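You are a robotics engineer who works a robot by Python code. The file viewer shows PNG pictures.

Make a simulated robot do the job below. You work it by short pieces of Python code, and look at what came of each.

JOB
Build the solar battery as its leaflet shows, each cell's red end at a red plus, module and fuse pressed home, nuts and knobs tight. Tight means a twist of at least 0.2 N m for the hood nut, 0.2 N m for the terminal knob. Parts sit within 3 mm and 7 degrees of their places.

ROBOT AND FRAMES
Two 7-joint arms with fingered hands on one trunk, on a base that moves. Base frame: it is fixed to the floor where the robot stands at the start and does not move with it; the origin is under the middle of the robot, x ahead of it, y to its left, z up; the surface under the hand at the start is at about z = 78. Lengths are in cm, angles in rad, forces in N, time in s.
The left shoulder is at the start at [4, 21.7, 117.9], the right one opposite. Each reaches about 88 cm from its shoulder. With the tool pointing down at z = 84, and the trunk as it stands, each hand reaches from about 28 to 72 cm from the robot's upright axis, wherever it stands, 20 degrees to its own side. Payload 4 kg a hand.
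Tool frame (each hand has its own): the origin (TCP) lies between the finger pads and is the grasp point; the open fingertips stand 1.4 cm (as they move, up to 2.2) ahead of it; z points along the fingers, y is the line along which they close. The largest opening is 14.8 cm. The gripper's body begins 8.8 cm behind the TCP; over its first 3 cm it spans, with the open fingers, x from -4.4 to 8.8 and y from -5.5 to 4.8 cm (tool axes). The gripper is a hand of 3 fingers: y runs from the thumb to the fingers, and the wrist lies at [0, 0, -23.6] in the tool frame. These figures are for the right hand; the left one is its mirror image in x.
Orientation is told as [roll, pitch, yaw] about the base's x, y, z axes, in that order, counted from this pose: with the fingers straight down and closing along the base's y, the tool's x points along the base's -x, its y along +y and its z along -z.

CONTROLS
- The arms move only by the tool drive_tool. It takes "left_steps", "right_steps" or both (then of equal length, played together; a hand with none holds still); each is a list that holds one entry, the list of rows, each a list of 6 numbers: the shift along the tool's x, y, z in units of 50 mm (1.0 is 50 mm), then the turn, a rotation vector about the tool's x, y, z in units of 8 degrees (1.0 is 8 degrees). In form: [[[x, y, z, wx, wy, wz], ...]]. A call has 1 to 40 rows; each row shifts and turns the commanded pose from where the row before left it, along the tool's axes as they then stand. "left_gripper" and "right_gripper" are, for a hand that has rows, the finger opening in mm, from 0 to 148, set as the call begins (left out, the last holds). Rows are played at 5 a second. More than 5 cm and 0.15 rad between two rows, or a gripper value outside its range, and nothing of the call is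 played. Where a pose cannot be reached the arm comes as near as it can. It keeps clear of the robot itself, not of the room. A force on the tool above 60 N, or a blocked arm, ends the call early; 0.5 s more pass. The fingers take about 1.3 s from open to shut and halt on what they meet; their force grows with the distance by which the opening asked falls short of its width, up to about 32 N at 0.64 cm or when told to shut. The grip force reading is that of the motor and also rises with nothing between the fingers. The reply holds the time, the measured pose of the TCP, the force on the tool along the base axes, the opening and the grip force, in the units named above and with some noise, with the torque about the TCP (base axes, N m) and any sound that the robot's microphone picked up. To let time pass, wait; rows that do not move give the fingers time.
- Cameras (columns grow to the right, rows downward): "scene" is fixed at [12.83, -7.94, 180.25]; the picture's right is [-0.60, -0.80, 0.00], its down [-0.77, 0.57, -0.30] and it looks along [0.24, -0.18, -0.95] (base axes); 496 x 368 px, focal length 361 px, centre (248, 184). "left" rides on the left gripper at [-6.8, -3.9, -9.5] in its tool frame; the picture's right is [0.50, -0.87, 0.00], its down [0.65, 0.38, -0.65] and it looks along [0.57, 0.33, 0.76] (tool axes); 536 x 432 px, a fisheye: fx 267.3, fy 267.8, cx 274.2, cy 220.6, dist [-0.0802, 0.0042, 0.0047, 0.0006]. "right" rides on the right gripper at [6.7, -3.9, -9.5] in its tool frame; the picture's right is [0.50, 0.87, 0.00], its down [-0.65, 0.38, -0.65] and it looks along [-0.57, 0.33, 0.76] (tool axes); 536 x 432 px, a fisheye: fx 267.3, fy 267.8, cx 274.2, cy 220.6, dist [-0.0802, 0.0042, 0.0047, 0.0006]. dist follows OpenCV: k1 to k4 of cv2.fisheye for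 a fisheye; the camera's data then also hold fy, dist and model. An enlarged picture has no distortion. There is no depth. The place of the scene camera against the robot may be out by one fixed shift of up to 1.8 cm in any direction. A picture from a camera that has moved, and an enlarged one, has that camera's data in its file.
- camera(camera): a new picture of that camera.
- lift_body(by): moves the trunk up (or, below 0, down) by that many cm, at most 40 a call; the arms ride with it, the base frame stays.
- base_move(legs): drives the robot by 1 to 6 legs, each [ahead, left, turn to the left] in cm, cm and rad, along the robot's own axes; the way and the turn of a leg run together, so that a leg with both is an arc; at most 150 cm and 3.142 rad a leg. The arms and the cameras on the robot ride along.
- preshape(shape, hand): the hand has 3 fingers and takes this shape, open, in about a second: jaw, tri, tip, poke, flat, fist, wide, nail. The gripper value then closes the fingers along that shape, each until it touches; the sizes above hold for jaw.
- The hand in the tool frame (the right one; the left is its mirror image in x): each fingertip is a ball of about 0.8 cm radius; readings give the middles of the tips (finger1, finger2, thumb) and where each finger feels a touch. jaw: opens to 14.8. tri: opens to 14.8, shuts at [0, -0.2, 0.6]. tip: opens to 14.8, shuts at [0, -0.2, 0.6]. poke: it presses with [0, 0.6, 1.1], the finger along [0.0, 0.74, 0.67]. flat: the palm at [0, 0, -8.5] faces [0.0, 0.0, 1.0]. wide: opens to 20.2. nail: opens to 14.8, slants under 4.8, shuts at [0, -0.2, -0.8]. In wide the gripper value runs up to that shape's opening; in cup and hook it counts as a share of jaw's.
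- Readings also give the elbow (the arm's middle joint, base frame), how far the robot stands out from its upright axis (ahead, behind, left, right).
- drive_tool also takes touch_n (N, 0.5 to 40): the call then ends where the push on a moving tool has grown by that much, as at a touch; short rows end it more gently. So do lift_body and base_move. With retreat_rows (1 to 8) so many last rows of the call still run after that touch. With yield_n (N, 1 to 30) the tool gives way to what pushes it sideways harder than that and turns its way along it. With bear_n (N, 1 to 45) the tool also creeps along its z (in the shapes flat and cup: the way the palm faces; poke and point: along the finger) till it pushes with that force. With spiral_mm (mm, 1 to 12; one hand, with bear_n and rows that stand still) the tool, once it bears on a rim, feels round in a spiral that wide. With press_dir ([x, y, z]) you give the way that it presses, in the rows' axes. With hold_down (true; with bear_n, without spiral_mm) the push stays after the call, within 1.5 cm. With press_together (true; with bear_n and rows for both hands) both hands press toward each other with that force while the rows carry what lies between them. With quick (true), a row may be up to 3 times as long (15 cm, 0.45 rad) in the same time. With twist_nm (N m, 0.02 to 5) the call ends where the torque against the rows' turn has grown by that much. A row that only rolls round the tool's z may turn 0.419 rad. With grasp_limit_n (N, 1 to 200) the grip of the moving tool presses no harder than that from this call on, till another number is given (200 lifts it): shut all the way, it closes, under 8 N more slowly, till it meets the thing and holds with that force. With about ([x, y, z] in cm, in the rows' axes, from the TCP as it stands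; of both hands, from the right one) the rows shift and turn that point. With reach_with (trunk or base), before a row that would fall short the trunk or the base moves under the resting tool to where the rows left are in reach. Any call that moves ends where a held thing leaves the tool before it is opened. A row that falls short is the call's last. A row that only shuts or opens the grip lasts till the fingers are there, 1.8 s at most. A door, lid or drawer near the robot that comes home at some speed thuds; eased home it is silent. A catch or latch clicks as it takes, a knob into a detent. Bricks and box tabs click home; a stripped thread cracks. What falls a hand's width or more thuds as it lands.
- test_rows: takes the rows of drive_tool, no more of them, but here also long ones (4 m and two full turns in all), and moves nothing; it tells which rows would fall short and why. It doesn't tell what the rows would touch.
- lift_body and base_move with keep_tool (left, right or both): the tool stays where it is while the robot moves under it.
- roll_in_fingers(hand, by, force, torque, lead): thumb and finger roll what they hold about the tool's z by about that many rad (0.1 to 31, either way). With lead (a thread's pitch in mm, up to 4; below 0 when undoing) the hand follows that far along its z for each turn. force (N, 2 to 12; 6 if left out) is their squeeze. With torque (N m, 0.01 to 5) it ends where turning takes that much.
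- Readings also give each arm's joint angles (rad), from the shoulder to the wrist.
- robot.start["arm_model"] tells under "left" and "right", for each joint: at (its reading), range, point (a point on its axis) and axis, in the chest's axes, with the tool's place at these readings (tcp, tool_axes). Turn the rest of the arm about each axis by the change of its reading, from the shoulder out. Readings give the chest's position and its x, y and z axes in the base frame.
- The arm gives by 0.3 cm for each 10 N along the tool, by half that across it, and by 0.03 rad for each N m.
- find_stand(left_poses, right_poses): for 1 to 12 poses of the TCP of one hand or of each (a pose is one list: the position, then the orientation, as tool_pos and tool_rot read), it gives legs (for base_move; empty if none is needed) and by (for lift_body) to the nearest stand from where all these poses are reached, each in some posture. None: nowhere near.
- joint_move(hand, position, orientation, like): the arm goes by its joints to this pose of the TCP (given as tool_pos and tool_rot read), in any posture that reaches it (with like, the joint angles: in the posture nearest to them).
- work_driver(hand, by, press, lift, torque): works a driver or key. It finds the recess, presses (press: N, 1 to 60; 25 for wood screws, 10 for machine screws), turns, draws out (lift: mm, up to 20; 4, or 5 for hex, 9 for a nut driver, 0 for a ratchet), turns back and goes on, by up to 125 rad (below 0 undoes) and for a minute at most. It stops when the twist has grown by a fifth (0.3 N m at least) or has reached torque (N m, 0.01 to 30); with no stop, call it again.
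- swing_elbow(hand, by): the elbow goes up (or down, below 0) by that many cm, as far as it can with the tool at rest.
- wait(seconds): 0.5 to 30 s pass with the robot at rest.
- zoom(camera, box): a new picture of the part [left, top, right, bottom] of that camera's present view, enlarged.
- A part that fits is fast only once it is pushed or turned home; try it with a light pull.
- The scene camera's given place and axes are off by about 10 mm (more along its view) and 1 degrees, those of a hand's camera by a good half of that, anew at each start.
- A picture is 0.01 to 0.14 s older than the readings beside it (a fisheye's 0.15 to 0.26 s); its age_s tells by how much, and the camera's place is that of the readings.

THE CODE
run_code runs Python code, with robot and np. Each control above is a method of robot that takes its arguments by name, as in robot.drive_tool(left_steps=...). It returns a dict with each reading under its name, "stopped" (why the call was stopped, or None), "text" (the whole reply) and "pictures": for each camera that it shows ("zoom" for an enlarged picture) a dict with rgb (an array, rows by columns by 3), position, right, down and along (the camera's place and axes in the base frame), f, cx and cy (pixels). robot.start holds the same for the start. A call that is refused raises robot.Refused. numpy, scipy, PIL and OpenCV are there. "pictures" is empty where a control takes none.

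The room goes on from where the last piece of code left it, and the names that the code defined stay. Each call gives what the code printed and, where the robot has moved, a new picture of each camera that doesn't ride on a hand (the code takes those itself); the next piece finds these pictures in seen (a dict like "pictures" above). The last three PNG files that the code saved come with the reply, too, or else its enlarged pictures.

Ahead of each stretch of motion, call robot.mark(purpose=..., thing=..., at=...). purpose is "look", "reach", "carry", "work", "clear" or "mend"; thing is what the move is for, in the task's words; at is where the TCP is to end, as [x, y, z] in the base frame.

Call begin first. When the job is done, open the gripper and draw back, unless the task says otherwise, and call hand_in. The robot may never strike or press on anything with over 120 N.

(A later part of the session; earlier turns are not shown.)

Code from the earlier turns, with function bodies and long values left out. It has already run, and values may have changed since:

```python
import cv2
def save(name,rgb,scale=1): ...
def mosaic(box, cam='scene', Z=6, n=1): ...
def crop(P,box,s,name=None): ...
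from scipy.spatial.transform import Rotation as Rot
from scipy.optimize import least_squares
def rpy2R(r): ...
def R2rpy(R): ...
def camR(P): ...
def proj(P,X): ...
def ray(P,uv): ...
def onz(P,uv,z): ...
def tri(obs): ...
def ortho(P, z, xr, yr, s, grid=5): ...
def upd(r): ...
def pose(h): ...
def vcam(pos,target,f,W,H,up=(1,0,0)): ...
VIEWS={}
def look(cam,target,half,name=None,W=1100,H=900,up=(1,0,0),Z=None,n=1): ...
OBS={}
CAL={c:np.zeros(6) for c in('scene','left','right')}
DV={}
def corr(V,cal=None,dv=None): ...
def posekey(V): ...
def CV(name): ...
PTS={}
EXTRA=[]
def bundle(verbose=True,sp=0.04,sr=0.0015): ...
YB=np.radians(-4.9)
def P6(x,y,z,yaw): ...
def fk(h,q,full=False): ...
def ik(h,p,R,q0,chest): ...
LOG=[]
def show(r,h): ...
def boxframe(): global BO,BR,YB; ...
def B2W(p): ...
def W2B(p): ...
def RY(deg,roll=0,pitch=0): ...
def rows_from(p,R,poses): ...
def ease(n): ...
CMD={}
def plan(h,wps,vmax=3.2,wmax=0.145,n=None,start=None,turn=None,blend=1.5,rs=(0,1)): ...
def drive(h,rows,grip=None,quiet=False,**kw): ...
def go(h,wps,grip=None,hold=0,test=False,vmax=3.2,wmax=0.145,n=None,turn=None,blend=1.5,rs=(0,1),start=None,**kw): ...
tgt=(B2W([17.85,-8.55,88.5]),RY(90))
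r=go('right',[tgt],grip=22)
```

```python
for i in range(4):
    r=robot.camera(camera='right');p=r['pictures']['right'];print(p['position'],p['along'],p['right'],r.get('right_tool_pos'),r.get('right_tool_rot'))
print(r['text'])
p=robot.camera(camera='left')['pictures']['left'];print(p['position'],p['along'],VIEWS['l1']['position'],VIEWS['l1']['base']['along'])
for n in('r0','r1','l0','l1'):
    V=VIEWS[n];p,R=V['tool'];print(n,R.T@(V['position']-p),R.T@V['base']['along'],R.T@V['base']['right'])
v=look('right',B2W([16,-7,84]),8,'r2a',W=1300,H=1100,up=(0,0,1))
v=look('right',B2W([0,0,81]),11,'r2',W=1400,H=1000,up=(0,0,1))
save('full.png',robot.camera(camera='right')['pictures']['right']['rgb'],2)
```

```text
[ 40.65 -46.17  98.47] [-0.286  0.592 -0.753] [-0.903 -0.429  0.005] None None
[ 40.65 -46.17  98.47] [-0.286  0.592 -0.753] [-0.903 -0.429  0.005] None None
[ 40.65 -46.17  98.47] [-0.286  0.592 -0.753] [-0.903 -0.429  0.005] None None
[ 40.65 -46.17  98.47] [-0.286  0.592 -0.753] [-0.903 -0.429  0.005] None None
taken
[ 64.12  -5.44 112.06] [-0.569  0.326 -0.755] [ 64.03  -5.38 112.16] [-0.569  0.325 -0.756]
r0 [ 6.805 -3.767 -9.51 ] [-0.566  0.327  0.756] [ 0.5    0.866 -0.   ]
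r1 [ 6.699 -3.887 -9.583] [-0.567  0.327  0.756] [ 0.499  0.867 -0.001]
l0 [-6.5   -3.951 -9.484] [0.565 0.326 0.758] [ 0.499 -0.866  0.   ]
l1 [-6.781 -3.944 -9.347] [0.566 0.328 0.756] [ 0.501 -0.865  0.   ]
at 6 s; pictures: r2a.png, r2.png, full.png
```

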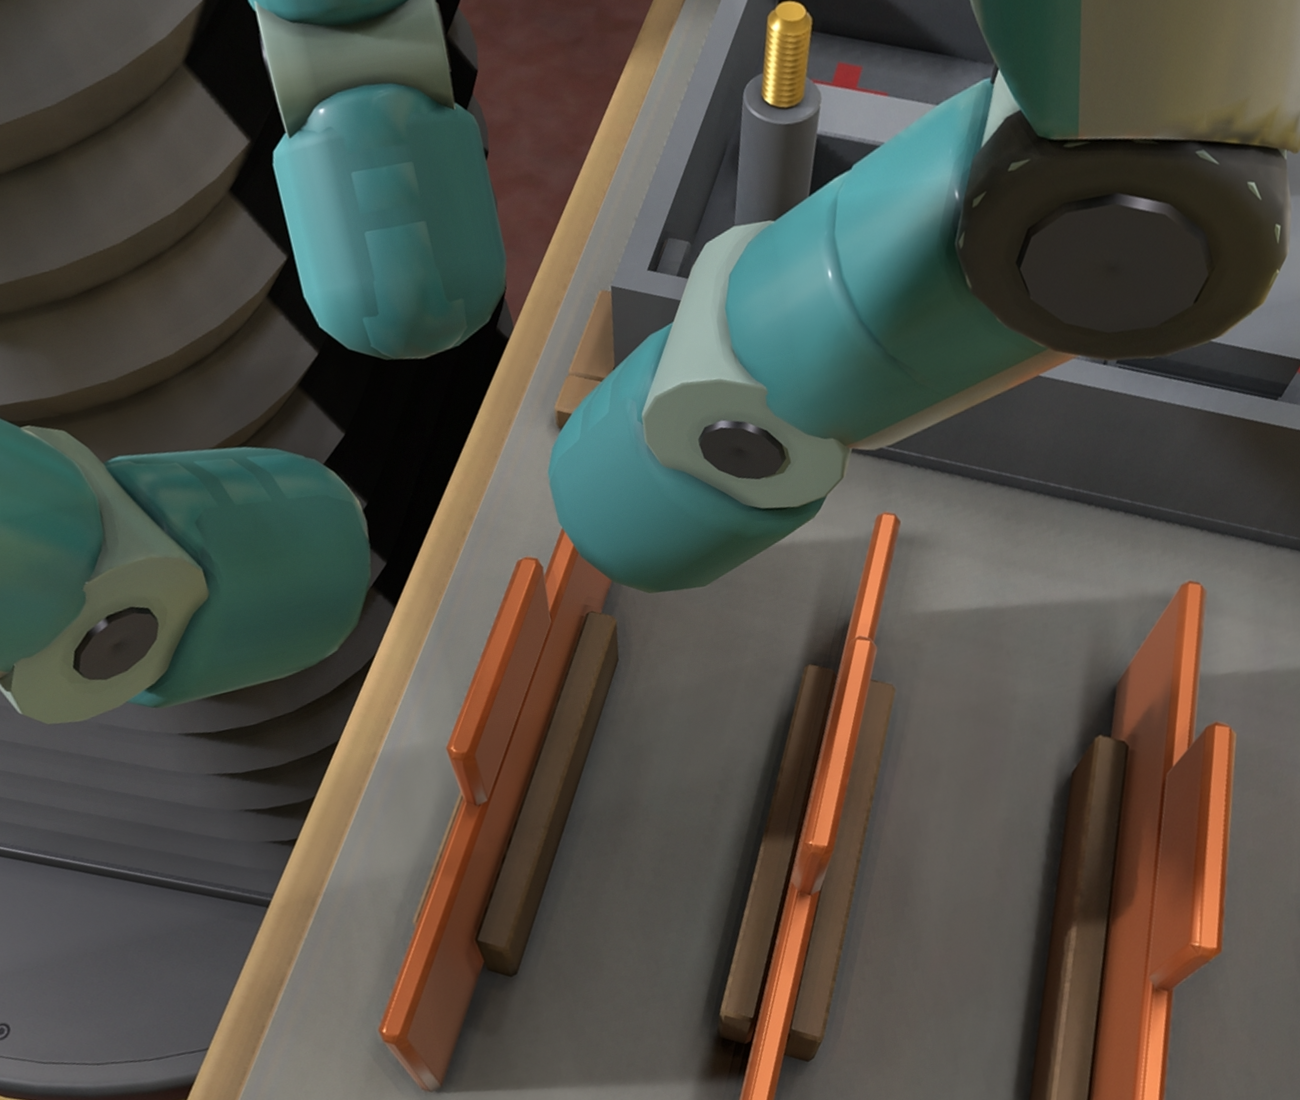

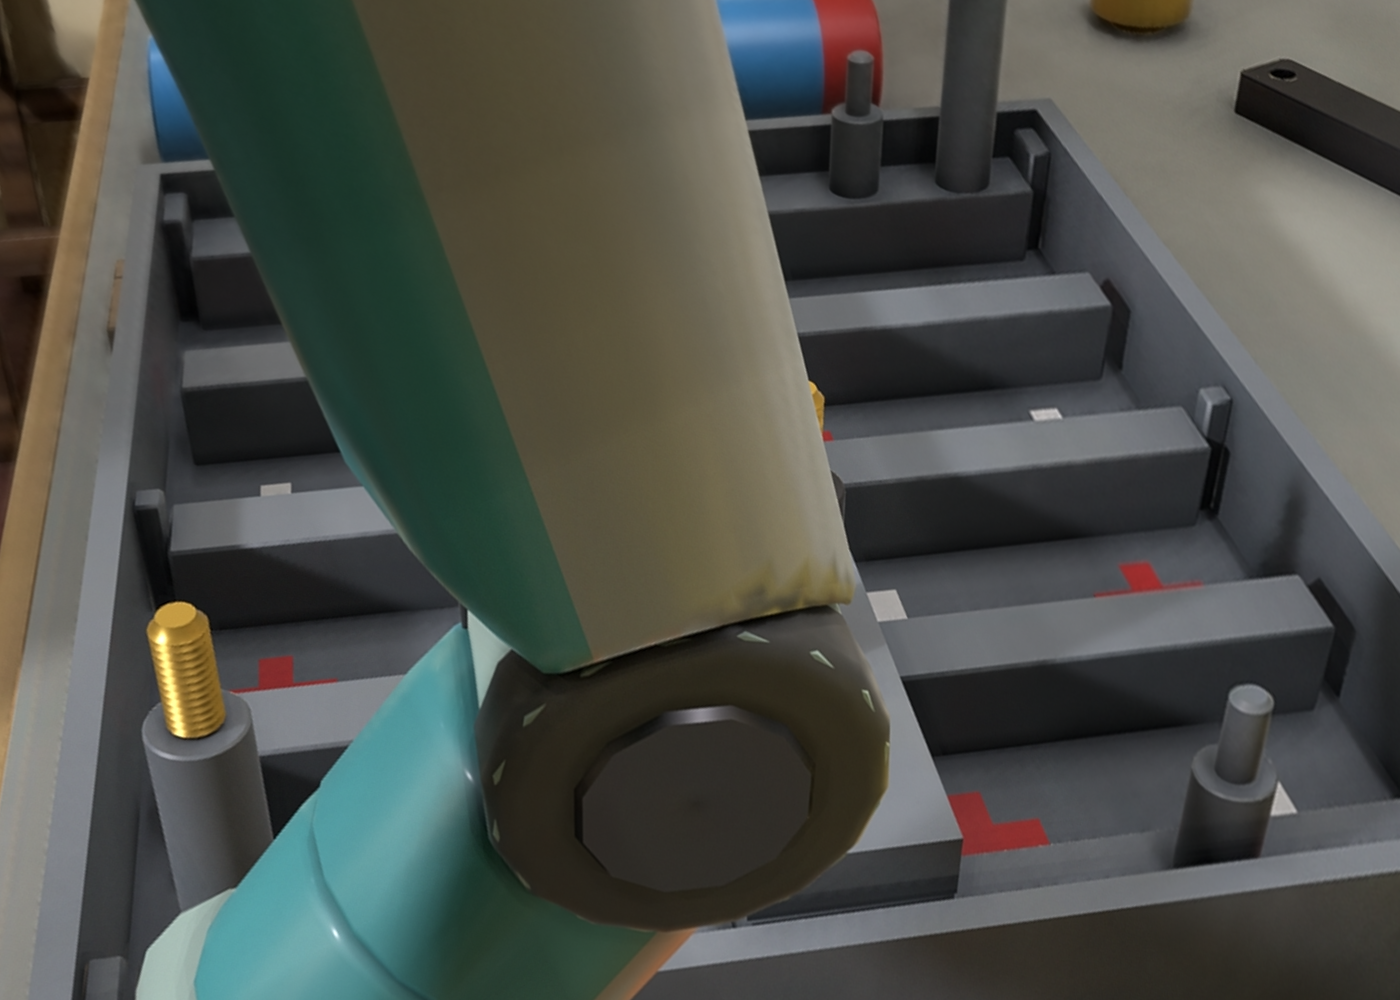

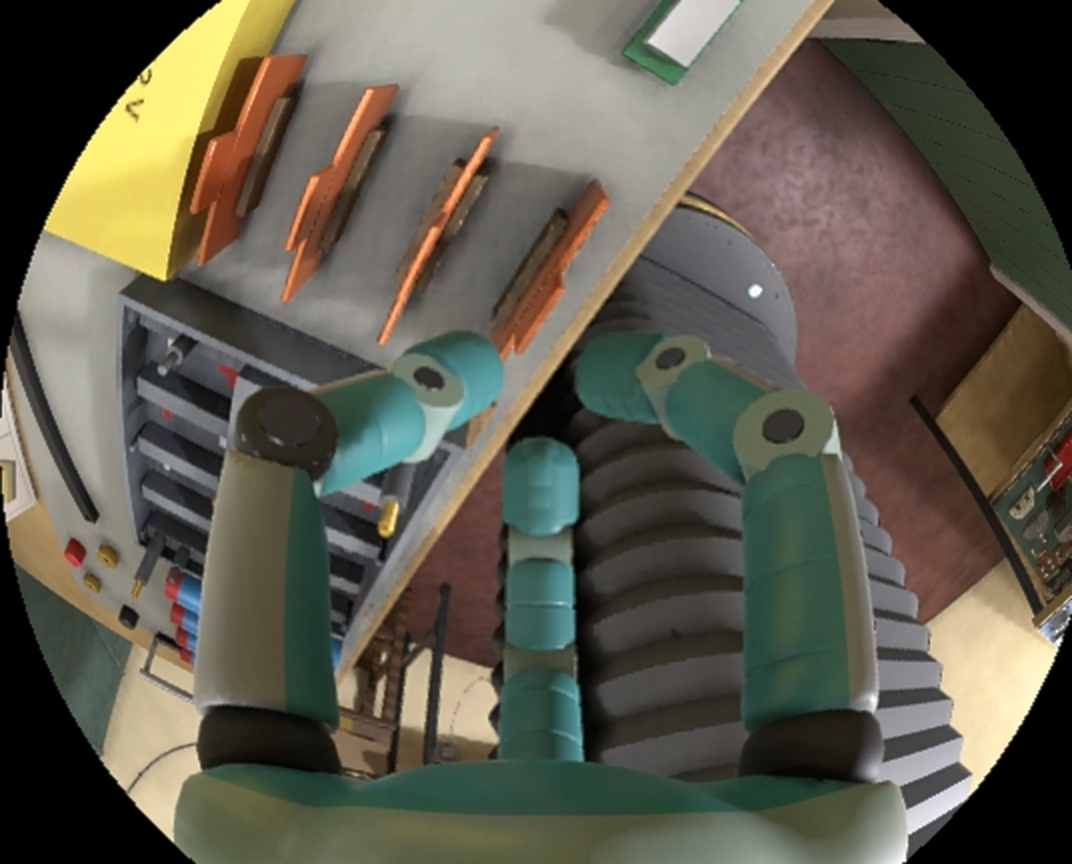

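```python
OBS['r2a']=dict(gNR=(789,11),L1tb=(457,751),L1ta=(527,563),L1b=(392,1031),L2a=(887,518),L2ta=(864,642),L2tb=(816,851),L3a=(1191,586),L3ta=(1220,730),L3tb=(1205,950),cNR=(612,286),iNR=(648,271))
OBS['r2']=dict(gNR=(177,612),pFR=(1251,697),pFL=(860,57),cFL=(1053,100),iFL=(1035,111),iNL=(161,173),rF1l=(1090,273),rF1r=(1110,305),rF2l=(1181,407),rF2r=(1209,451),rF3l=(1298,575),rF3r=(1334,628),rN1l=(184,350),rN1r=(181,389),spFR=(963,838))
bundle(sp=0.08,sr=0.0015);boxframe()
MNT={'right':np.array([6.74,-3.9,-9.5]),'left':np.array([-6.74,-3.9,-9.5])}
def mntR(h):
    s=1 if h=='right' else -1
    r=np.array([.5,s*.866,0]);a=np.array([-s*.5665,.327,.7564]);return np.array([r,np.cross(a,r),a]).T
def toolof(Q):
    """tool pose implied by a corrected hand-camera view"""
    h=Q['cam'];cal=CAL[h];Rb=camR(Q['base']);Rv0=camR(dict(right=Q['right0'],down=Q['down0'],along=Q['along0'])) if 'right0' in Q else None
def overlay(name,items,out=None,Q=None):
    Q=CV(name) if Q is None else Q;im=Q['rgb'].copy()
    for it in items:
        if it[0]=='ball':
            uv=proj(Q,it[1])[0];rr=it[2]*Q['f']/((it[1]-Q['position'])@Q['along'])
            cv2.circle(im,tuple(np.round((uv-.5)*16).astype(int)),int(rr*16),(255,0,255),1,cv2.LINE_AA,4);cv2.drawMarker(im,tuple(np.round(uv).astype(int)),(255,0,255),cv2.MARKER_CROSS,8,1)
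        elif it[0]=='line':
            uv=proj(Q,np.array(it[1]));cv2.polylines(im,[np.round((uv-.5)*16).astype(np.int32)],False,it[2] if len(it)>2 else (0,255,0),1,cv2.LINE_AA,4)
        elif it[0]=='pt':
            uv=proj(Q,it[1])[0]
            if np.abs(uv).max()<1e4:
                cv2.drawMarker(im,tuple(np.round(uv-.5).astype(int)),(0,255,0),cv2.MARKER_CROSS,9,1)
                if len(it)>2: cv2.putText(im,it[2],tuple(np.round(uv+[5,-5]).astype(int)),0,.45,(0,255,0),1)
    save((out or name)+'.png',im)
def camtool(V):
    # view expressed in the tool frame (nominal mount + calibration)
    h=V['cam'];Rb=camR(V['base']);Rt=Rb@mntR(h).T
    Rv=Rot.from_rotvec(CAL[h][3:]).as_matrix()@Rt.T@camR(V)
    Q=dict(V);Q.update(position=MNT[h]+CAL[h][:3],right=Rv[:,0],down=Rv[:,1],along=Rv[:,2]);return Q
Q=camtool(VIEWS['r2a'])
overlay('r2a',[('ball',t,0.8) for t in VIEWS['r2a']['tips']],'ov',Q)
for uv in[(741,450),(1115,265)]:
    d=ray(Q,uv)[0]
    for x in(0.9,1.1): print('thumb joint',Q['position']+d*(x-Q['position'][0])/d[0])
for k in PTS:
    if k[0]=='L': print(k,np.round(W2B(PTS[k]),2),end='; ')
```

```text
r0 rms px 0.82 []
l0 rms px 0.54 []
s0 rms px 0.51 []
r0b rms px 1.12 [('modNR', [0.4, 6.0])]
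s0b rms px 0.59 []
r1 rms px 0.82 []
s1 rms px 0.71 []
l1 rms px 0.55 []
r1b rms px 0.93 []
s1b rms px 0.64 []
r2a rms px 0.96 []
r2 rms px 0.86 []
scene [-0.352  1.298  1.553] [-0.093  0.476 -0.346] sd [0.25  0.261 0.444] [0.104 0.093 0.237]
left [ 0.213 -0.615  0.158] [-0.147  0.645 -0.101] sd [0.196 0.21  0.289] [0.12  0.148 0.237]
right [-0.017 -0.128 -0.055] [-0.076  0.948 -0.68 ] sd [0.088 0.085 0.289] [0.075 0.078 0.24 ]
('left', np.float64(59.4), np.float64(7.0), np.float64(112.2)) [0.037 0.013 0.038] [0.014 0.019 0.003]
('left', np.float64(64.0), np.float64(-5.4), np.float64(112.2)) [-0.046 -0.034 -0.045] [-0.004 -0.001 -0.003]
('right', np.float64(30.6), np.float64(-29.4), np.float64(111.9)) [ 0.026 -0.026  0.088] [-0.017 -0.093 -0.022]
('right', np.float64(35.3), np.float64(-42.0), np.float64(111.9)) [-0.032  0.036 -0.014] [ 0.047  0.079 -0.016]
('right', np.float64(40.6), np.float64(-46.2), np.float64(98.5)) [ 0.015  0.005 -0.066] [-0.036 -0.023  0.061]
h1 sd [0.104 0.112 0.318]
box [ 47.096 -22.169   0.   ] -4.6157939810008095
thumb joint [ 0.9   -3.103 -1.193]
thumb joint [ 1.1   -3.135 -1.48 ]
thumb joint [ 0.9   -5.094 -3.751]
thumb joint [ 1.1   -5.058 -3.95 ]
L1a [13.61 -8.2  82.29]; L1b [21.95 -8.18 82.25]; L2b [21.99 -4.03 82.24]; L3b [21.98  0.09 82.25]; L2tb [19.13 -4.01 83.75]; L1ta [16.5  -8.2  83.79]; L1tb [19.11 -8.19 83.82]; L2a [13.63 -4.03 82.22]; L2ta [16.49 -4.02 83.79]; L3a [13.62  0.11 82.23]; L3ta [16.5   0.13 83.78]; L3tb [19.1   0.15 83.79]; L4a [13.61  4.28 82.25]; L4b [22.    4.31 82.17]; L4ta [16.47  4.27 83.86]; L4tb [19.13  4.3  83.81];
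at 6 s; pictures: ov.png
```

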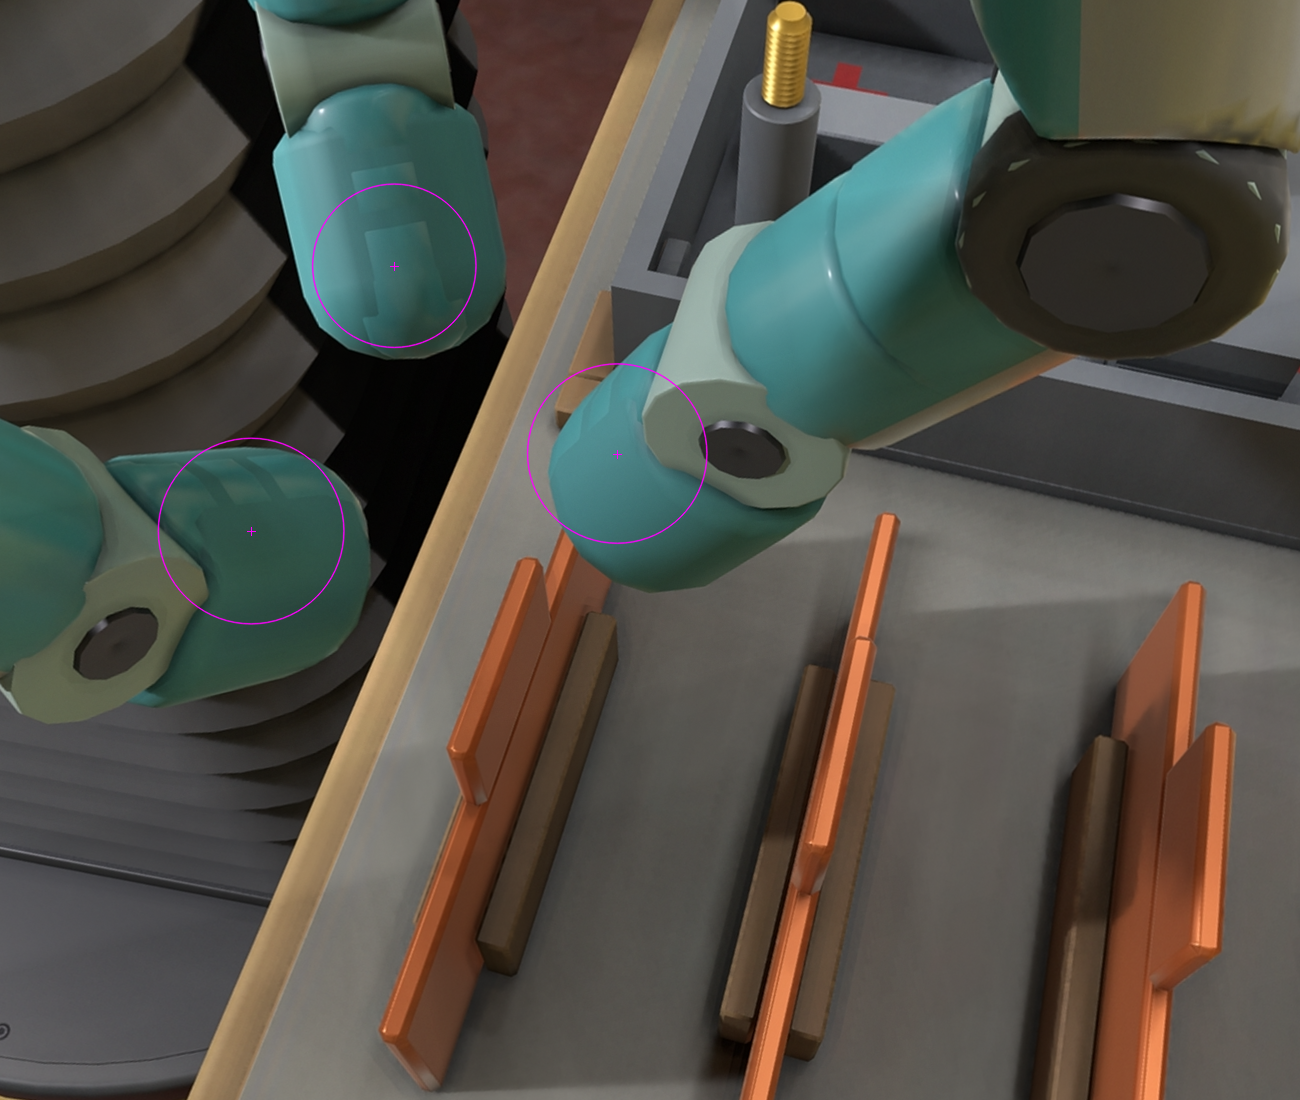

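```python
def campose(h):
    b=robot.camera(camera=h)['pictures'][h];Rt=camR(b)@mntR(h).T
    return np.array(b['position'])-Rt@MNT[h],Rt
def est(h,dv=True):
    b=robot.camera(camera=h)['pictures'][h];Rt=camR(b)@mntR(h).T;pc=np.array(b['position'])-Rt@MNT[h]
    key=(h,)+tuple(np.round(np.array(b['position'],float),1));p,R=pose(h)
    Rm=Rot.from_rotvec(0.5*Rot.from_matrix(R@Rt.T).as_rotvec()).as_matrix()@Rt
    if dv and key in DV: return pc+DV[key][:3],Rot.from_rotvec(DV[key][3:]).as_matrix()@Rm
    return 0.7*pc+0.3*p,Rm
def pe(h):
    p,R=est(h);print('   est',h,'box',np.round(W2B(p),2),'cam',np.round(W2B(campose(h)[0]),2),'read',np.round(W2B(pose(h)[0]),2),'rpy',np.round(np.degrees(R2rpy(R)-[0,0,YB]),2));return p,R
s=pe('right')
tgt=(B2W([17.8,-8.55,83.7]),RY(90))
robot.mark(purpose='reach',thing='first link plate',at=tgt[0].tolist())
r=go('right',[tgt],grip=26,start=s,vmax=1.5,touch_n=6)
pe('right')
v=look('right',B2W([17.8,-8.3,83]),5,'a',W=1100,H=900,up=(0,0,1))
```

```text
est right box [17.69 -8.45 88.94] cam [17.69 -8.46 89.01] read [17.65 -8.56 88.77] rpy [ 0.29 -0.03 90.09]
t=8.8 right pos [37.16, -38.94, 83.4] rot [-0.23 -0.23 85.49] F [0.0, 0.5, 0.2] T [0.01, 0.02, 0.0] open 2.63 grip 0.1 stopped: None
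   box [17.52 -8.55 83.4 ] yaw rel 90.10 tips [[1.78, 1.09, 0.58], [-1.87, 0.97, 0.61], [-0.03, -2.14, 0.56]]
   >> right joints allow a turn about the tool's z of: [2.618, -4.363]
   err [ 0.02  0.28 -0.3 ] [ 0.21 -0.25  0.1 ] 6 rows
   est right box [17.59 -8.47 83.38] cam [17.62 -8.43 83.37] read [17.52 -8.55 83.4 ] rpy [-0.19 -0.18 90.09]
at 9 s; pictures: scene, a.png
```

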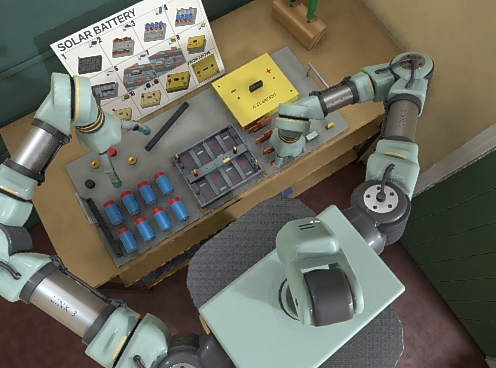

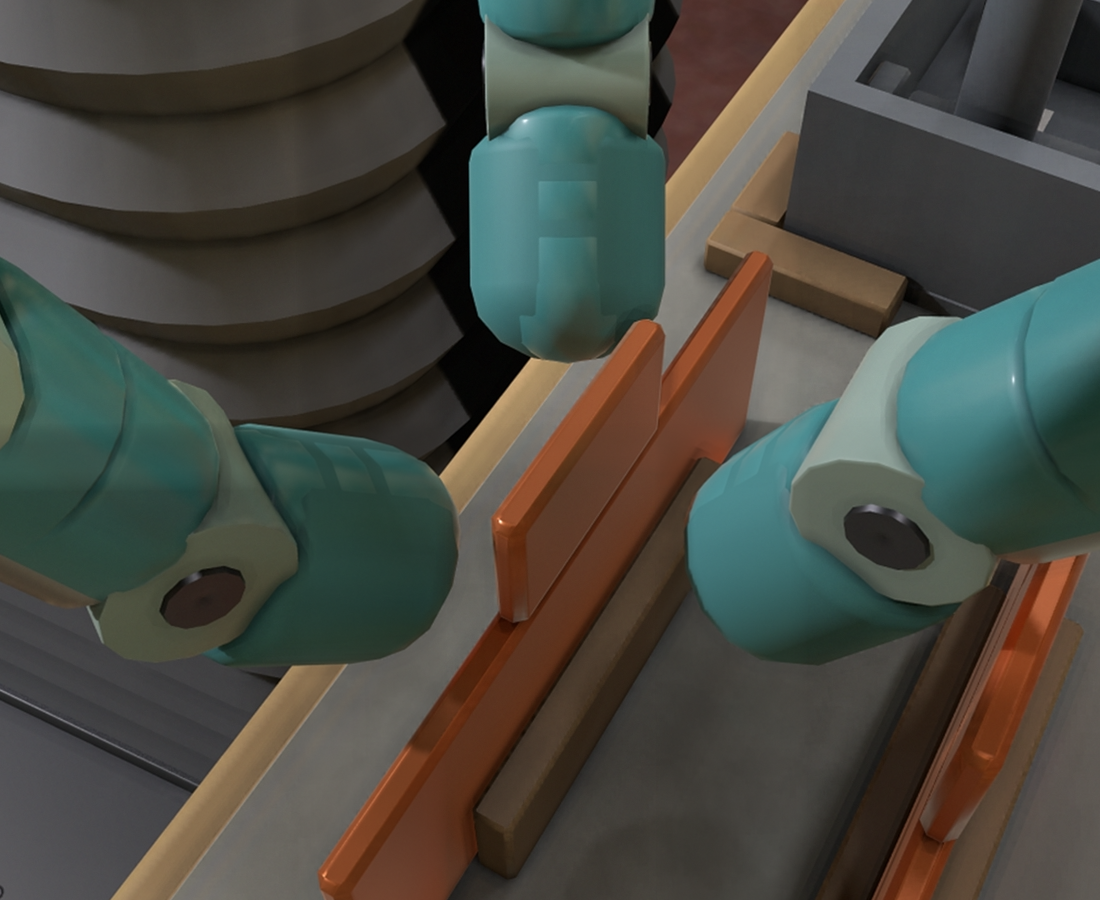

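```python
def keep(name,new):
    VIEWS[new]=VIEWS[name]
keep('a','r3')
OBS['r3']=dict(L1ta=(645,325),L1tb=(505,524),L1a=(758,256),L1b=(329,884),cNR=(806,90),iNR=(857,80),L2tb=(987,760))
bundle(sp=0.07,sr=0.0015);boxframe()
p,R=pe('right')
for k in('L1ta','L1tb','L1a','L1b'): print(k,np.round(R.T@(PTS[k]-p),2),np.round(W2B(PTS[k]),2))
```

```text
r0 rms px 0.82 []
l0 rms px 0.55 []
s0 rms px 0.51 []
r0b rms px 1.13 [('modNR', [0.4, 6.0])]
s0b rms px 0.62 []
r1 rms px 0.84 []
s1 rms px 0.70 []
l1 rms px 0.54 []
r1b rms px 1.02 []
s1b rms px 0.69 []
r2a rms px 1.13 []
r2 rms px 0.85 []
r3 rms px 1.13 []
scene [-0.573  1.541  1.986] [-0.125  0.446 -0.3  ] sd [0.239 0.253 0.429] [0.104 0.095 0.222]
left [ 0.065 -0.338  0.186] [-0.126  0.625 -0.147] sd [0.183 0.192 0.291] [0.12  0.148 0.222]
right [ 0.011 -0.098 -0.071] [-0.047  0.894 -0.687] sd [0.074 0.071 0.291] [0.075 0.082 0.225]
('left', np.float64(59.4), np.float64(7.0), np.float64(112.2)) [0.022 0.05  0.032] [0.023 0.028 0.   ]
('left', np.float64(64.0), np.float64(-5.4), np.float64(112.2)) [-0.023 -0.062 -0.038] [-0.015 -0.009  0.002]
('right', np.float64(30.6), np.float64(-29.4), np.float64(111.9)) [0.009 0.01  0.046] [-0.018 -0.066  0.019]
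('right', np.float64(35.3), np.float64(-42.0), np.float64(111.9)) [-0.012 -0.006 -0.049] [0.036 0.09  0.024]
('right', np.float64(40.6), np.float64(-46.2), np.float64(98.5)) [ 0.09  -0.025 -0.202] [-0.124 -0.036  0.092]
('right', np.float64(40.6), np.float64(-46.1), np.float64(92.9)) [-0.08   0.027  0.232] [ 0.114  0.022 -0.131]
h1 sd [0.092 0.098 0.317]
box [ 47.179 -22.059   0.   ] -4.567249391205991
   est right box [17.71 -8.6  83.61] cam [17.73 -8.52 83.37] read [17.63 -8.64 83.4 ] rpy [-0.16 -0.29 89.91]
L1ta [-1.09 -0.33  0.03] [16.62 -8.27 83.58]
L1tb [ 1.52 -0.36 -0.02] [19.23 -8.24 83.62]
L1a [-3.98 -0.34  1.65] [13.72 -8.25 81.98]
L1b [ 4.4  -0.37  1.55] [22.1  -8.24 82.04]
at 9 s; pictures: none, as the robot has not moved
```

```python
C={}
C['right']=(p.copy(),R.copy())
def mv(h,wps,**kw):
    """move from the tracked commanded pose"""
    r=go(h,wps,start=C[h],quiet=True,**kw)
    if kw.get('test'): return
    show(r,h)
    known=set(robot.start.keys())
    for l in r['text'].split('\n'):
        if l.split(':')[0] not in known and l.strip() and 'joints allow' not in l: print('   >>',l)
    e=est(h,dv=False)
    if r['stopped'] or 'bear_n' in kw or 'yield_n' in kw: C[h]=e
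    else: C[h]=(np.array(wps[-1][0],float),wps[-1][1])
    print('   C',np.round(W2B(C[h][0]),2),'meas',np.round(W2B(e[0]),2),'rpy',np.round(np.degrees(R2rpy(e[1])-[0,0,YB]),2),'tips',r[h+'_fingertips'])
    return r
def here(h,d=(0,0,0),R=None):
    return (C[h][0]+BR@np.asarray(d,float),C[h][1] if R is None else R)
r=mv('right',[here('right',(0.2,0,0),RY(90))],n=1,hold=5,grip=0,grasp_limit_n=10)
v=look('right',B2W([17.8,-8.3,83]),5,'a',W=1100,H=900,up=(0,0,1))
```

```text
t=10.6 right pos [37.14, -39.27, 83.34] rot [ 0.17  0.17 85.43] F [0.4, 1.0, -0.6] T [0.03, 0.0, 0.03] open 0.22 grip 9.7 stopped: None
   >> left_mean force: [-0.21, 0.17, -0.03]
   >> right_mean force: [0.14, -0.14, 0.0]
   >> right_touch: [[0.36, 0.21, 0.52], [-0.38, 0.21, 0.46], [-0.03, -0.36, 0.59]]
   C [17.91 -8.6  83.61] meas [17.97 -8.6  83.36] rpy [ 0.16  0.18 89.98] tips [[0.63, 0.44, 0.48], [-0.64, 0.48, 0.53], [0.04, -0.9, 0.57]]
at 11 s; pictures: scene, a.png
```

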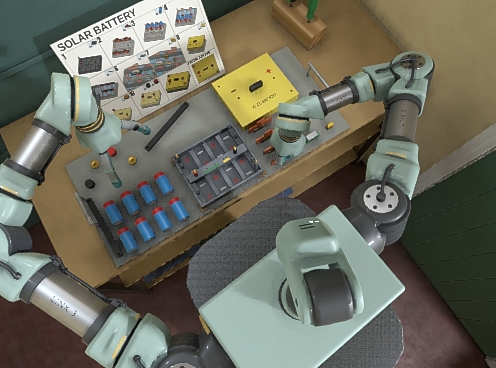

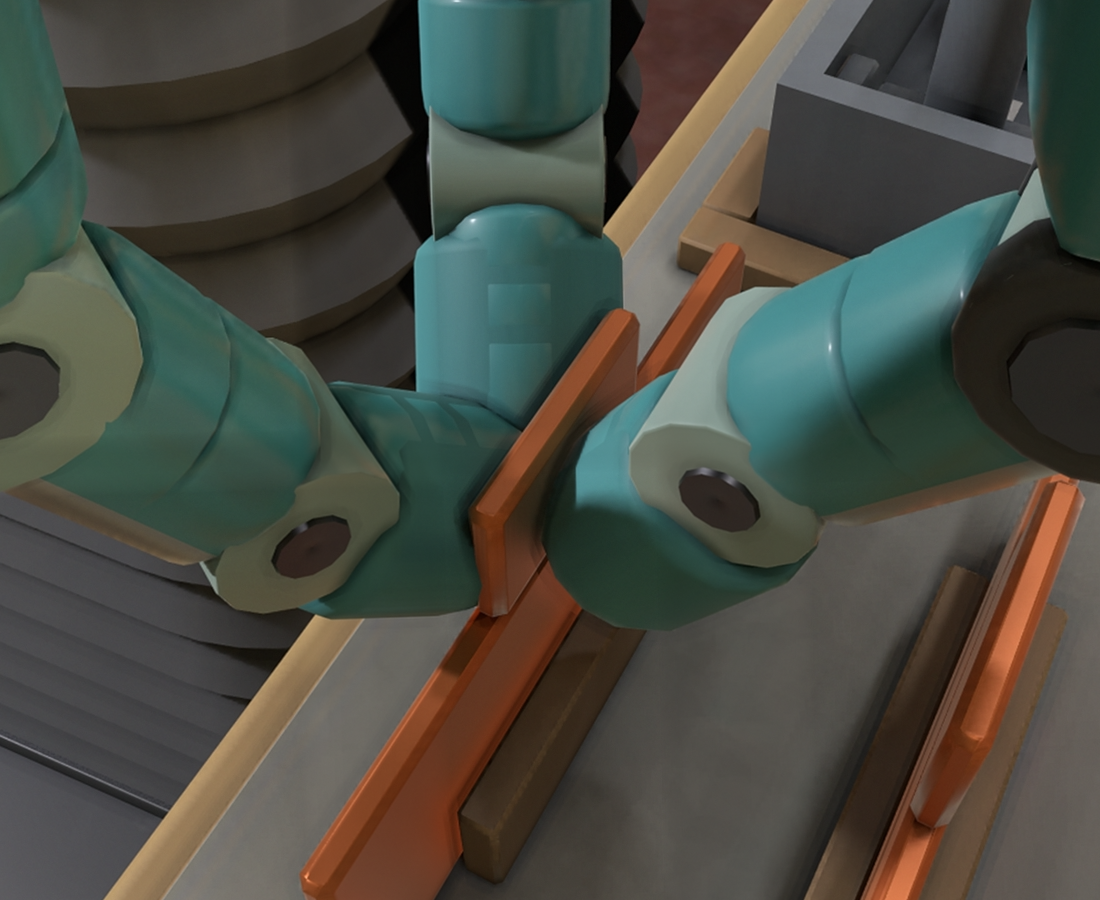

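```python
def loc(name,obs,sr=0.0015,sp=0.2,verbose=True,pts=None):
    """true camera pose from known points; returns corrected view and tool pose"""
    V=VIEWS[name];Q0=corr(V);ks=list(obs);pts=pts or {}
    X=np.array([pts[k] if k in pts else PTS[k] for k in ks]);uv=np.array([obs[k] for k in ks],float)
    R0_=camR(Q0);light={k:v for k,v in Q0.items() if k!='rgb'}
    def mk(x):
        Q=dict(light);Rv=Rot.from_rotvec(x[3:]).as_matrix()@R0_;Q.update(position=Q0['position']+x[:3],right=Rv[:,0],down=Rv[:,1],along=Rv[:,2]);return Q
    def f(x):
        Q=mk(x);s=np.maximum(1.2,0.025*Q['f']/np.linalg.norm(X-Q['position'],axis=1))
        return np.r_[((proj(Q,X)-uv)/s[:,None]).ravel(),x[:3]/sp,x[3:]/sr]
    s=least_squares(f,np.zeros(6),loss='soft_l1',f_scale=2);Q=mk(s.x);Q['rgb']=V['rgb']
    T=camtool(V);Rt=camR(Q)@camR(T).T;pt=Q['position']-Rt@T['position']
    Q['toolpose']=(pt,Rt);V['loc']=Q
    if verbose: print('loc',name,'d',s.x[:3],np.degrees(s.x[3:]),'res',{k:np.round(e,1).tolist() for k,e in zip(ks,proj(Q,X)-uv)},'\n  tool box',np.round(W2B(pt),2),'rpy',np.round(np.degrees(R2rpy(Rt)-[0,0,YB]),2))
    return Q
def fitobj(obsl,p0,R0o,sp=0.3,sr=0.05,verbose=True):
    """obsl: list of (view, model point, uv). returns pose of the object"""
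    def f(x):
        R=Rot.from_rotvec(x[3:]).as_matrix()@R0o
        return np.r_[np.concatenate([(proj(Q,p0+x[:3]+R@np.asarray(m,float))[0]-uv)/1.5 for Q,m,uv in obsl]),x[:3]/sp,x[3:]/sr]
    s=least_squares(f,np.zeros(6),loss='soft_l1',f_scale=2)
    if verbose: print('fit res',np.round(s.fun[:-6]*1.5,1),'sd',np.sqrt(np.diag(np.linalg.inv(s.jac.T@s.jac)))*[1,1,1,57.3,57.3,57.3])
    return p0+s.x[:3],Rot.from_rotvec(s.x[3:]).as_matrix()@R0o
Q=loc('a',dict(cNR=(778,83),iNR=(825,73),L2tb=(973,740),L2ta=(1064,484)))
pt,Rt=Q['toolpose']
LM=dict(ta=(-1.31,0,4.75),tb=(1.31,0,4.75),a=(-4.19,0,3.17),b=(4.19,0,3.17))
po,Ro=fitobj([(Q,LM[k],uv) for k,uv in dict(ta=(619,314),tb=(485,513),a=(731,248),b=(311,884)).items()],B2W([17.9,-8.25,78.85]),BR,sp=0.1,sr=0.02)
print(W2B(po),np.degrees(Rot.from_matrix(BR.T@Ro).as_rotvec()),'in tool',Rt.T@(po-pt))
for k in('cNR','iNR','iNL','iFR','rN1l','rN3l','rN3r','N4m','N3p','gNR','pNR','h1'): print(k,np.round(W2B(PTS[k]),2),end='; ')
```

```text
loc a d [ 0.013 -0.028  0.17 ] [-0.006  0.004  0.025] res {'cNR': [-1.3, -0.2], 'iNR': [-0.4, 0.2], 'L2tb': [-1.6, -1.9], 'L2ta': [4.8, 1.5]} 
  tool box [18.   -8.58 83.54] rpy [ 0.15  0.2  89.99]
fit res [ 3.3 -0.8 -3.2  1.2 -0.8  0.2  0.9 -0.7] sd [0.037 0.033 0.033 0.287 0.572 0.172]
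[17.999 -8.254 78.887] [ 0.2   -0.778  0.189] in tool [-0.016 -0.336  4.649]
cNR [10.53 -9.05 81.81]; iNR [10.05 -8.58 81.81]; iNL [-10.09  -8.6   81.85]; iFR [10.08  8.57 81.86]; rN1l [-5.15 -8.13 80.87]; rN3l [ 3.98 -8.16 80.89]; rN3r [ 5.21 -8.14 80.86]; N4m [ 6.86 -6.77 79.28]; N3p [ 2.28 -6.77 79.27]; gNR [ 9.12 -6.85 86.31]; pNR [ 9.24 -4.68 83.59]; h1 [-3.49 -0.   82.46];
at 11 s; pictures: none, as the robot has not moved
```

```python
C['right']=(B2W([17.97,-8.59,83.56]),RY(90))
tgt=(B2W([4.56,-8.70,87.1]),RY(90))
robot.mark(purpose='carry',thing='first link plate',at=B2W([4.56,-8.70,83.95]).tolist())
r=mv('right',[B2W([17.97,-8.59,86.5]),B2W([15.5,-8.65,89.2]),B2W([6,-8.7,89.2]),tgt],vmax=2.2,hold=1)
v=look('right',B2W([4.56,-8.3,83.5]),6.5,'a',W=1300,H=1100,up=(0,0,1))
```

```text
t=13.5 right pos [38.06, -25.84, 86.97] rot [ 0.17  0.29 85.43] F [0.2, 0.0, -0.1] T [0.0, 0.02, 0.01] open 0.13 grip 10.6 stopped: None
   >> right_touch: [[0.3, 0.28, 0.45], [-0.35, 0.23, 0.5], [0.0, -0.37, 0.57]]
   C [ 4.56 -8.7  87.1 ] meas [ 4.58 -8.78 87.07] rpy [ 0.13  0.27 90.01] tips [[0.63, 0.44, 0.48], [-0.64, 0.48, 0.53], [0.04, -0.9, 0.57]]
at 14 s; pictures: scene, a.png
```

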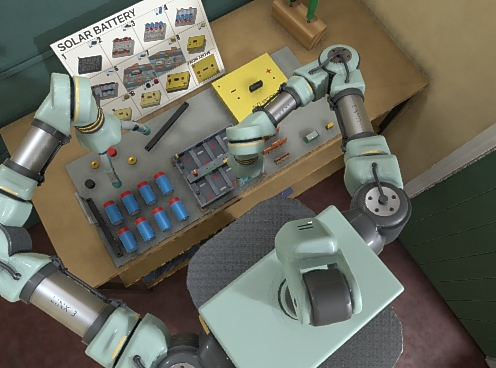

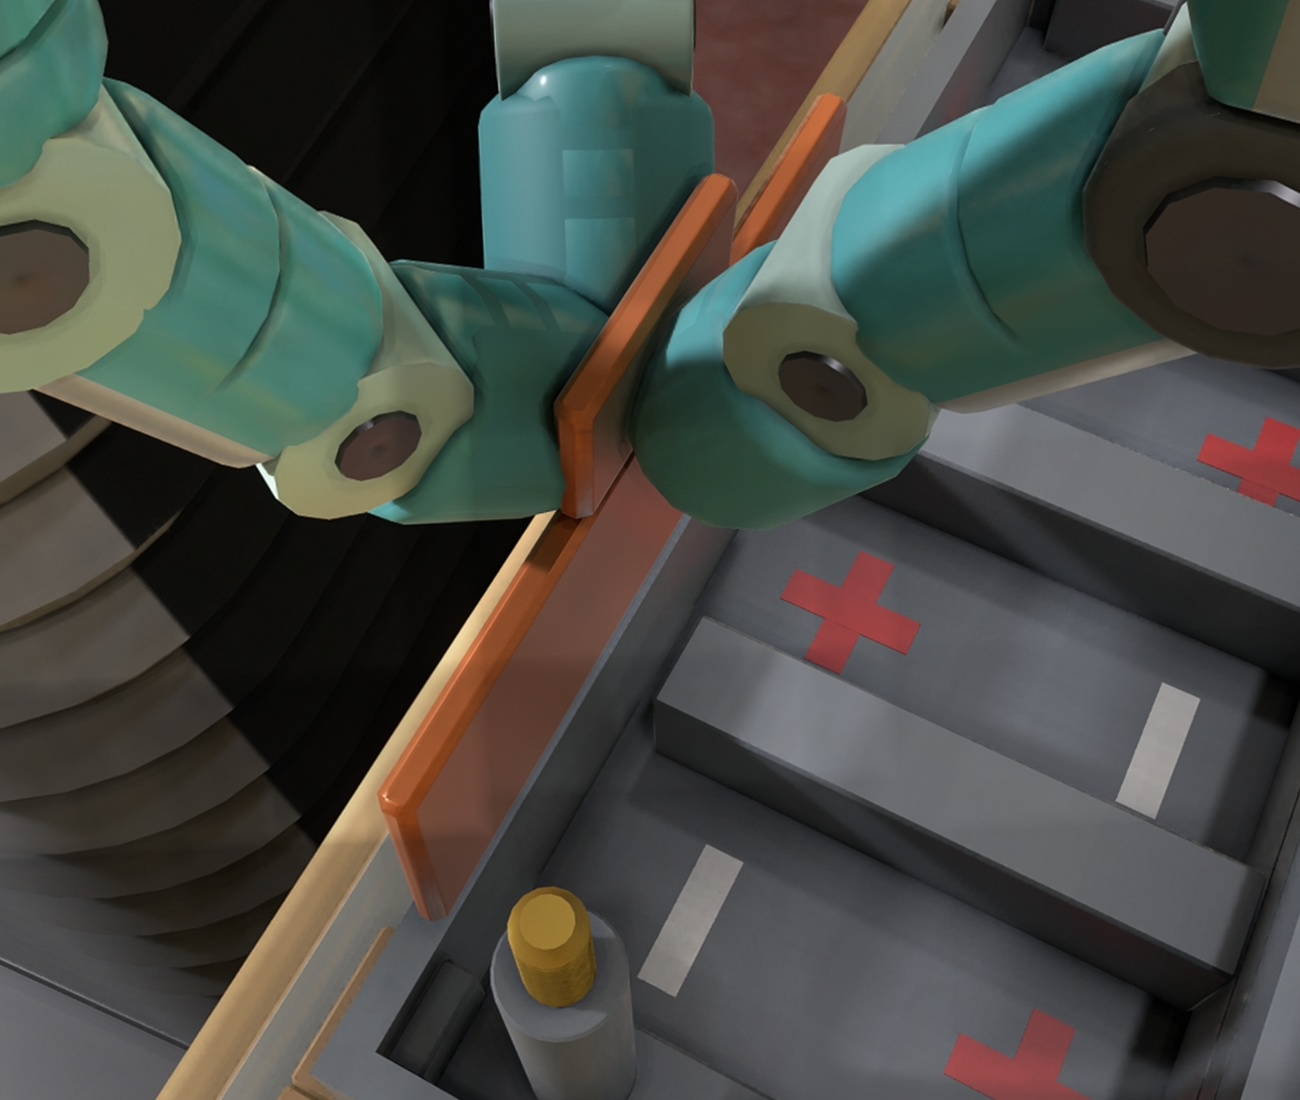

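```python
keep('a','r4')
o=dict(N3p=(850,612),N4m=(691,920),N3m=(1158,750),gNR=(547,921),iNR=(376,1051),rN3l=(706,618),rN3r=(656,700))
OBS['r4']=o
bundle(sp=0.1,sr=0.0015);boxframe()
Q=loc('r4',o);pt,Rt=Q['toolpose']
LM['bb']=(4.19,0,0.04);LM['ab']=(-4.19,0,0.04)
def linkfit(Q,d,guess,sp=0.1,sr=0.02):
    pt,Rt=Q['toolpose']
    po,Ro=fitobj([(Q,LM[k],uv) for k,uv in d.items()],pt+Rt@np.array(guess),BR,sp=sp,sr=sr)
    print('link foot',np.round(W2B(po),2),'rot',np.round(np.degrees(Rot.from_matrix(BR.T@Ro).as_rotvec()),2),'in tool',np.round(Rt.T@(po-pt),2))
    return po,Ro
po,Ro=linkfit(Q,dict(ta=(718,180),tb=(572,411),a=(829,99),b=(393,805),bb=(433,915)),(0,-0.3,4.65))
for k in('cNR','iNR','iNL','iFR','rN1l','rN3l','rN3r','N4m','N3p','gNR','pNR','h1'): print(k,np.round(W2B(PTS[k]),2),end='; ')
print(W2B(onz(Q,[(446,959),(482,984)],81.5)))
```

```text
r0 rms px 0.86 []
l0 rms px 0.54 []
s0 rms px 0.52 []
r0b rms px 1.14 [('modNR', [0.4, 6.1])]
s0b rms px 0.63 []
r1 rms px 0.82 []
s1 rms px 0.79 []
l1 rms px 0.56 []
r1b rms px 1.01 []
s1b rms px 0.69 []
r2a rms px 1.13 []
r2 rms px 0.91 []
r3 rms px 1.18 []
r4 rms px 1.06 []
scene [-0.624  1.621  2.192] [-0.09   0.445 -0.371] sd [0.229 0.245 0.434] [0.1   0.091 0.228]
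left [-0.058 -0.24   0.2  ] [-0.141  0.632 -0.069] sd [0.19  0.195 0.294] [0.121 0.147 0.229]
right [ 0.031 -0.09  -0.071] [-0.071  0.892 -0.638] sd [0.079 0.077 0.293] [0.071 0.074 0.23 ]
('left', np.float64(59.4), np.float64(7.0), np.float64(112.2)) [0.028 0.073 0.039] [ 0.028  0.027 -0.001]
('left', np.float64(64.0), np.float64(-5.4), np.float64(112.2)) [-0.024 -0.092 -0.052] [-0.021 -0.007  0.002]
('right', np.float64(30.6), np.float64(-29.4), np.float64(111.9)) [0.011 0.029 0.014] [-0.015 -0.061 -0.004]
('right', np.float64(35.3), np.float64(-42.0), np.float64(111.9)) [-0.018 -0.028 -0.091] [ 0.03   0.075 -0.005]
('right', np.float64(40.6), np.float64(-46.2), np.float64(98.5)) [ 0.094 -0.027 -0.277] [-0.12  -0.054  0.061]
('right', np.float64(40.6), np.float64(-46.1), np.float64(92.9)) [-0.075  0.023  0.149] [ 0.114  0.021 -0.14 ]
('right', np.float64(41.4), np.float64(-33.0), np.float64(96.6)) [-0.008  0.008  0.14 ] [-0.007  0.021  0.089]
h1 sd [0.096 0.099 0.315]
box [ 47.22  -22.014   0.   ] -4.648792231210253
loc r4 d [-0.005  0.006  0.144] [0.008 0.005 0.037] res {'N3p': [0.5, -0.2], 'N4m': [0.2, -0.1], 'N3m': [0.9, -0.5], 'gNR': [2.0, -0.2], 'iNR': [1.1, 0.6], 'rN3l': [-2.9, -0.2], 'rN3r': [-1.8, 0.6]} 
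  tool box [ 4.67 -8.81 87.25] rpy [ 0.09  0.25 90.14]
fit res [ 0.4  0.2 -2.2  0.1  0.7 -0.2  1.4 -0.5 -0.4  0.7] sd [0.017 0.016 0.022 0.175 0.247 0.142]
link foot [ 4.69 -8.65 82.59] rot [-2.25 -0.72  1.08] in tool [-0.   -0.17  4.66]
cNR [10.56 -9.08 81.69]; iNR [10.09 -8.61 81.69]; iNL [-10.12  -8.62  81.73]; iFR [10.11  8.6  81.73]; rN1l [-5.17 -8.15 80.75]; rN3l [ 3.97 -8.14 80.66]; rN3r [ 5.2  -8.15 80.71]; N4m [ 6.88 -6.79 79.14]; N3p [ 2.29 -6.79 79.13]; gNR [ 9.16 -6.88 86.21]; pNR [ 9.27 -4.69 83.47]; h1 [-3.5  -0.   82.34]; [[ 8.984 -8.53  81.5  ]
 [ 9.03  -8.08  81.5  ]]
at 14 s; pictures: none, as the robot has not moved
```

```python
def toolfor(po,Ro,pt,Rt,pd,Rd):
    dR=Rd@Ro.T;return pd+dR@(pt-po),dR@Rt
def rv(x=0,y=0,z=0): return BR@Rot.from_rotvec(np.radians([x,y,z])).as_matrix()
ZF=79.14
C['right']=(pt,Rt)
Rd=rv(0,-0.6,0.2)
t1=toolfor(po,Ro,pt,Rt,B2W([4.6,-8.37,82.2]),Rd);t2=toolfor(po,Ro,pt,Rt,B2W([4.6,-8.38,ZF-0.15]),Rd)
r=mv('right',[t1[0],t2],vmax=0.5,rs=(0,0.12),blend=0.15,touch_n=4)
v=look('right',B2W([4.56,-8.3,82]),6.5,'a',W=1100,H=900,up=(0,0,1))
```

```text
t=15.8 right pos [38.16, -25.67, 84.79] rot [-2.29  0.11 84.74] F [-0.7, -0.2, 0.7] T [0.01, 0.01, -0.01] open 0.21 grip 9.7 stopped: stopped in row 9 (right hand): the force on the tool changed by as much as was asked; the commanded pose now lies on the row's line, as far along as the tool got
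   >> right_touch: [-, -, [0.06, -0.31, 0.59]]
   >> stopped in row 9 (right hand): the force on the tool changed by as much as was asked; the commanded pose now lies on the row's line, as far along as the tool got
   C [ 4.31 -8.68 84.75] meas [ 4.31 -8.68 84.75] rpy [-2.32  0.1  89.42] tips [[0.63, 0.44, 0.48], [-0.46, 0.46, 0.53], [0.04, -0.9, 0.57]]
at 16 s; pictures: scene, a.png
```

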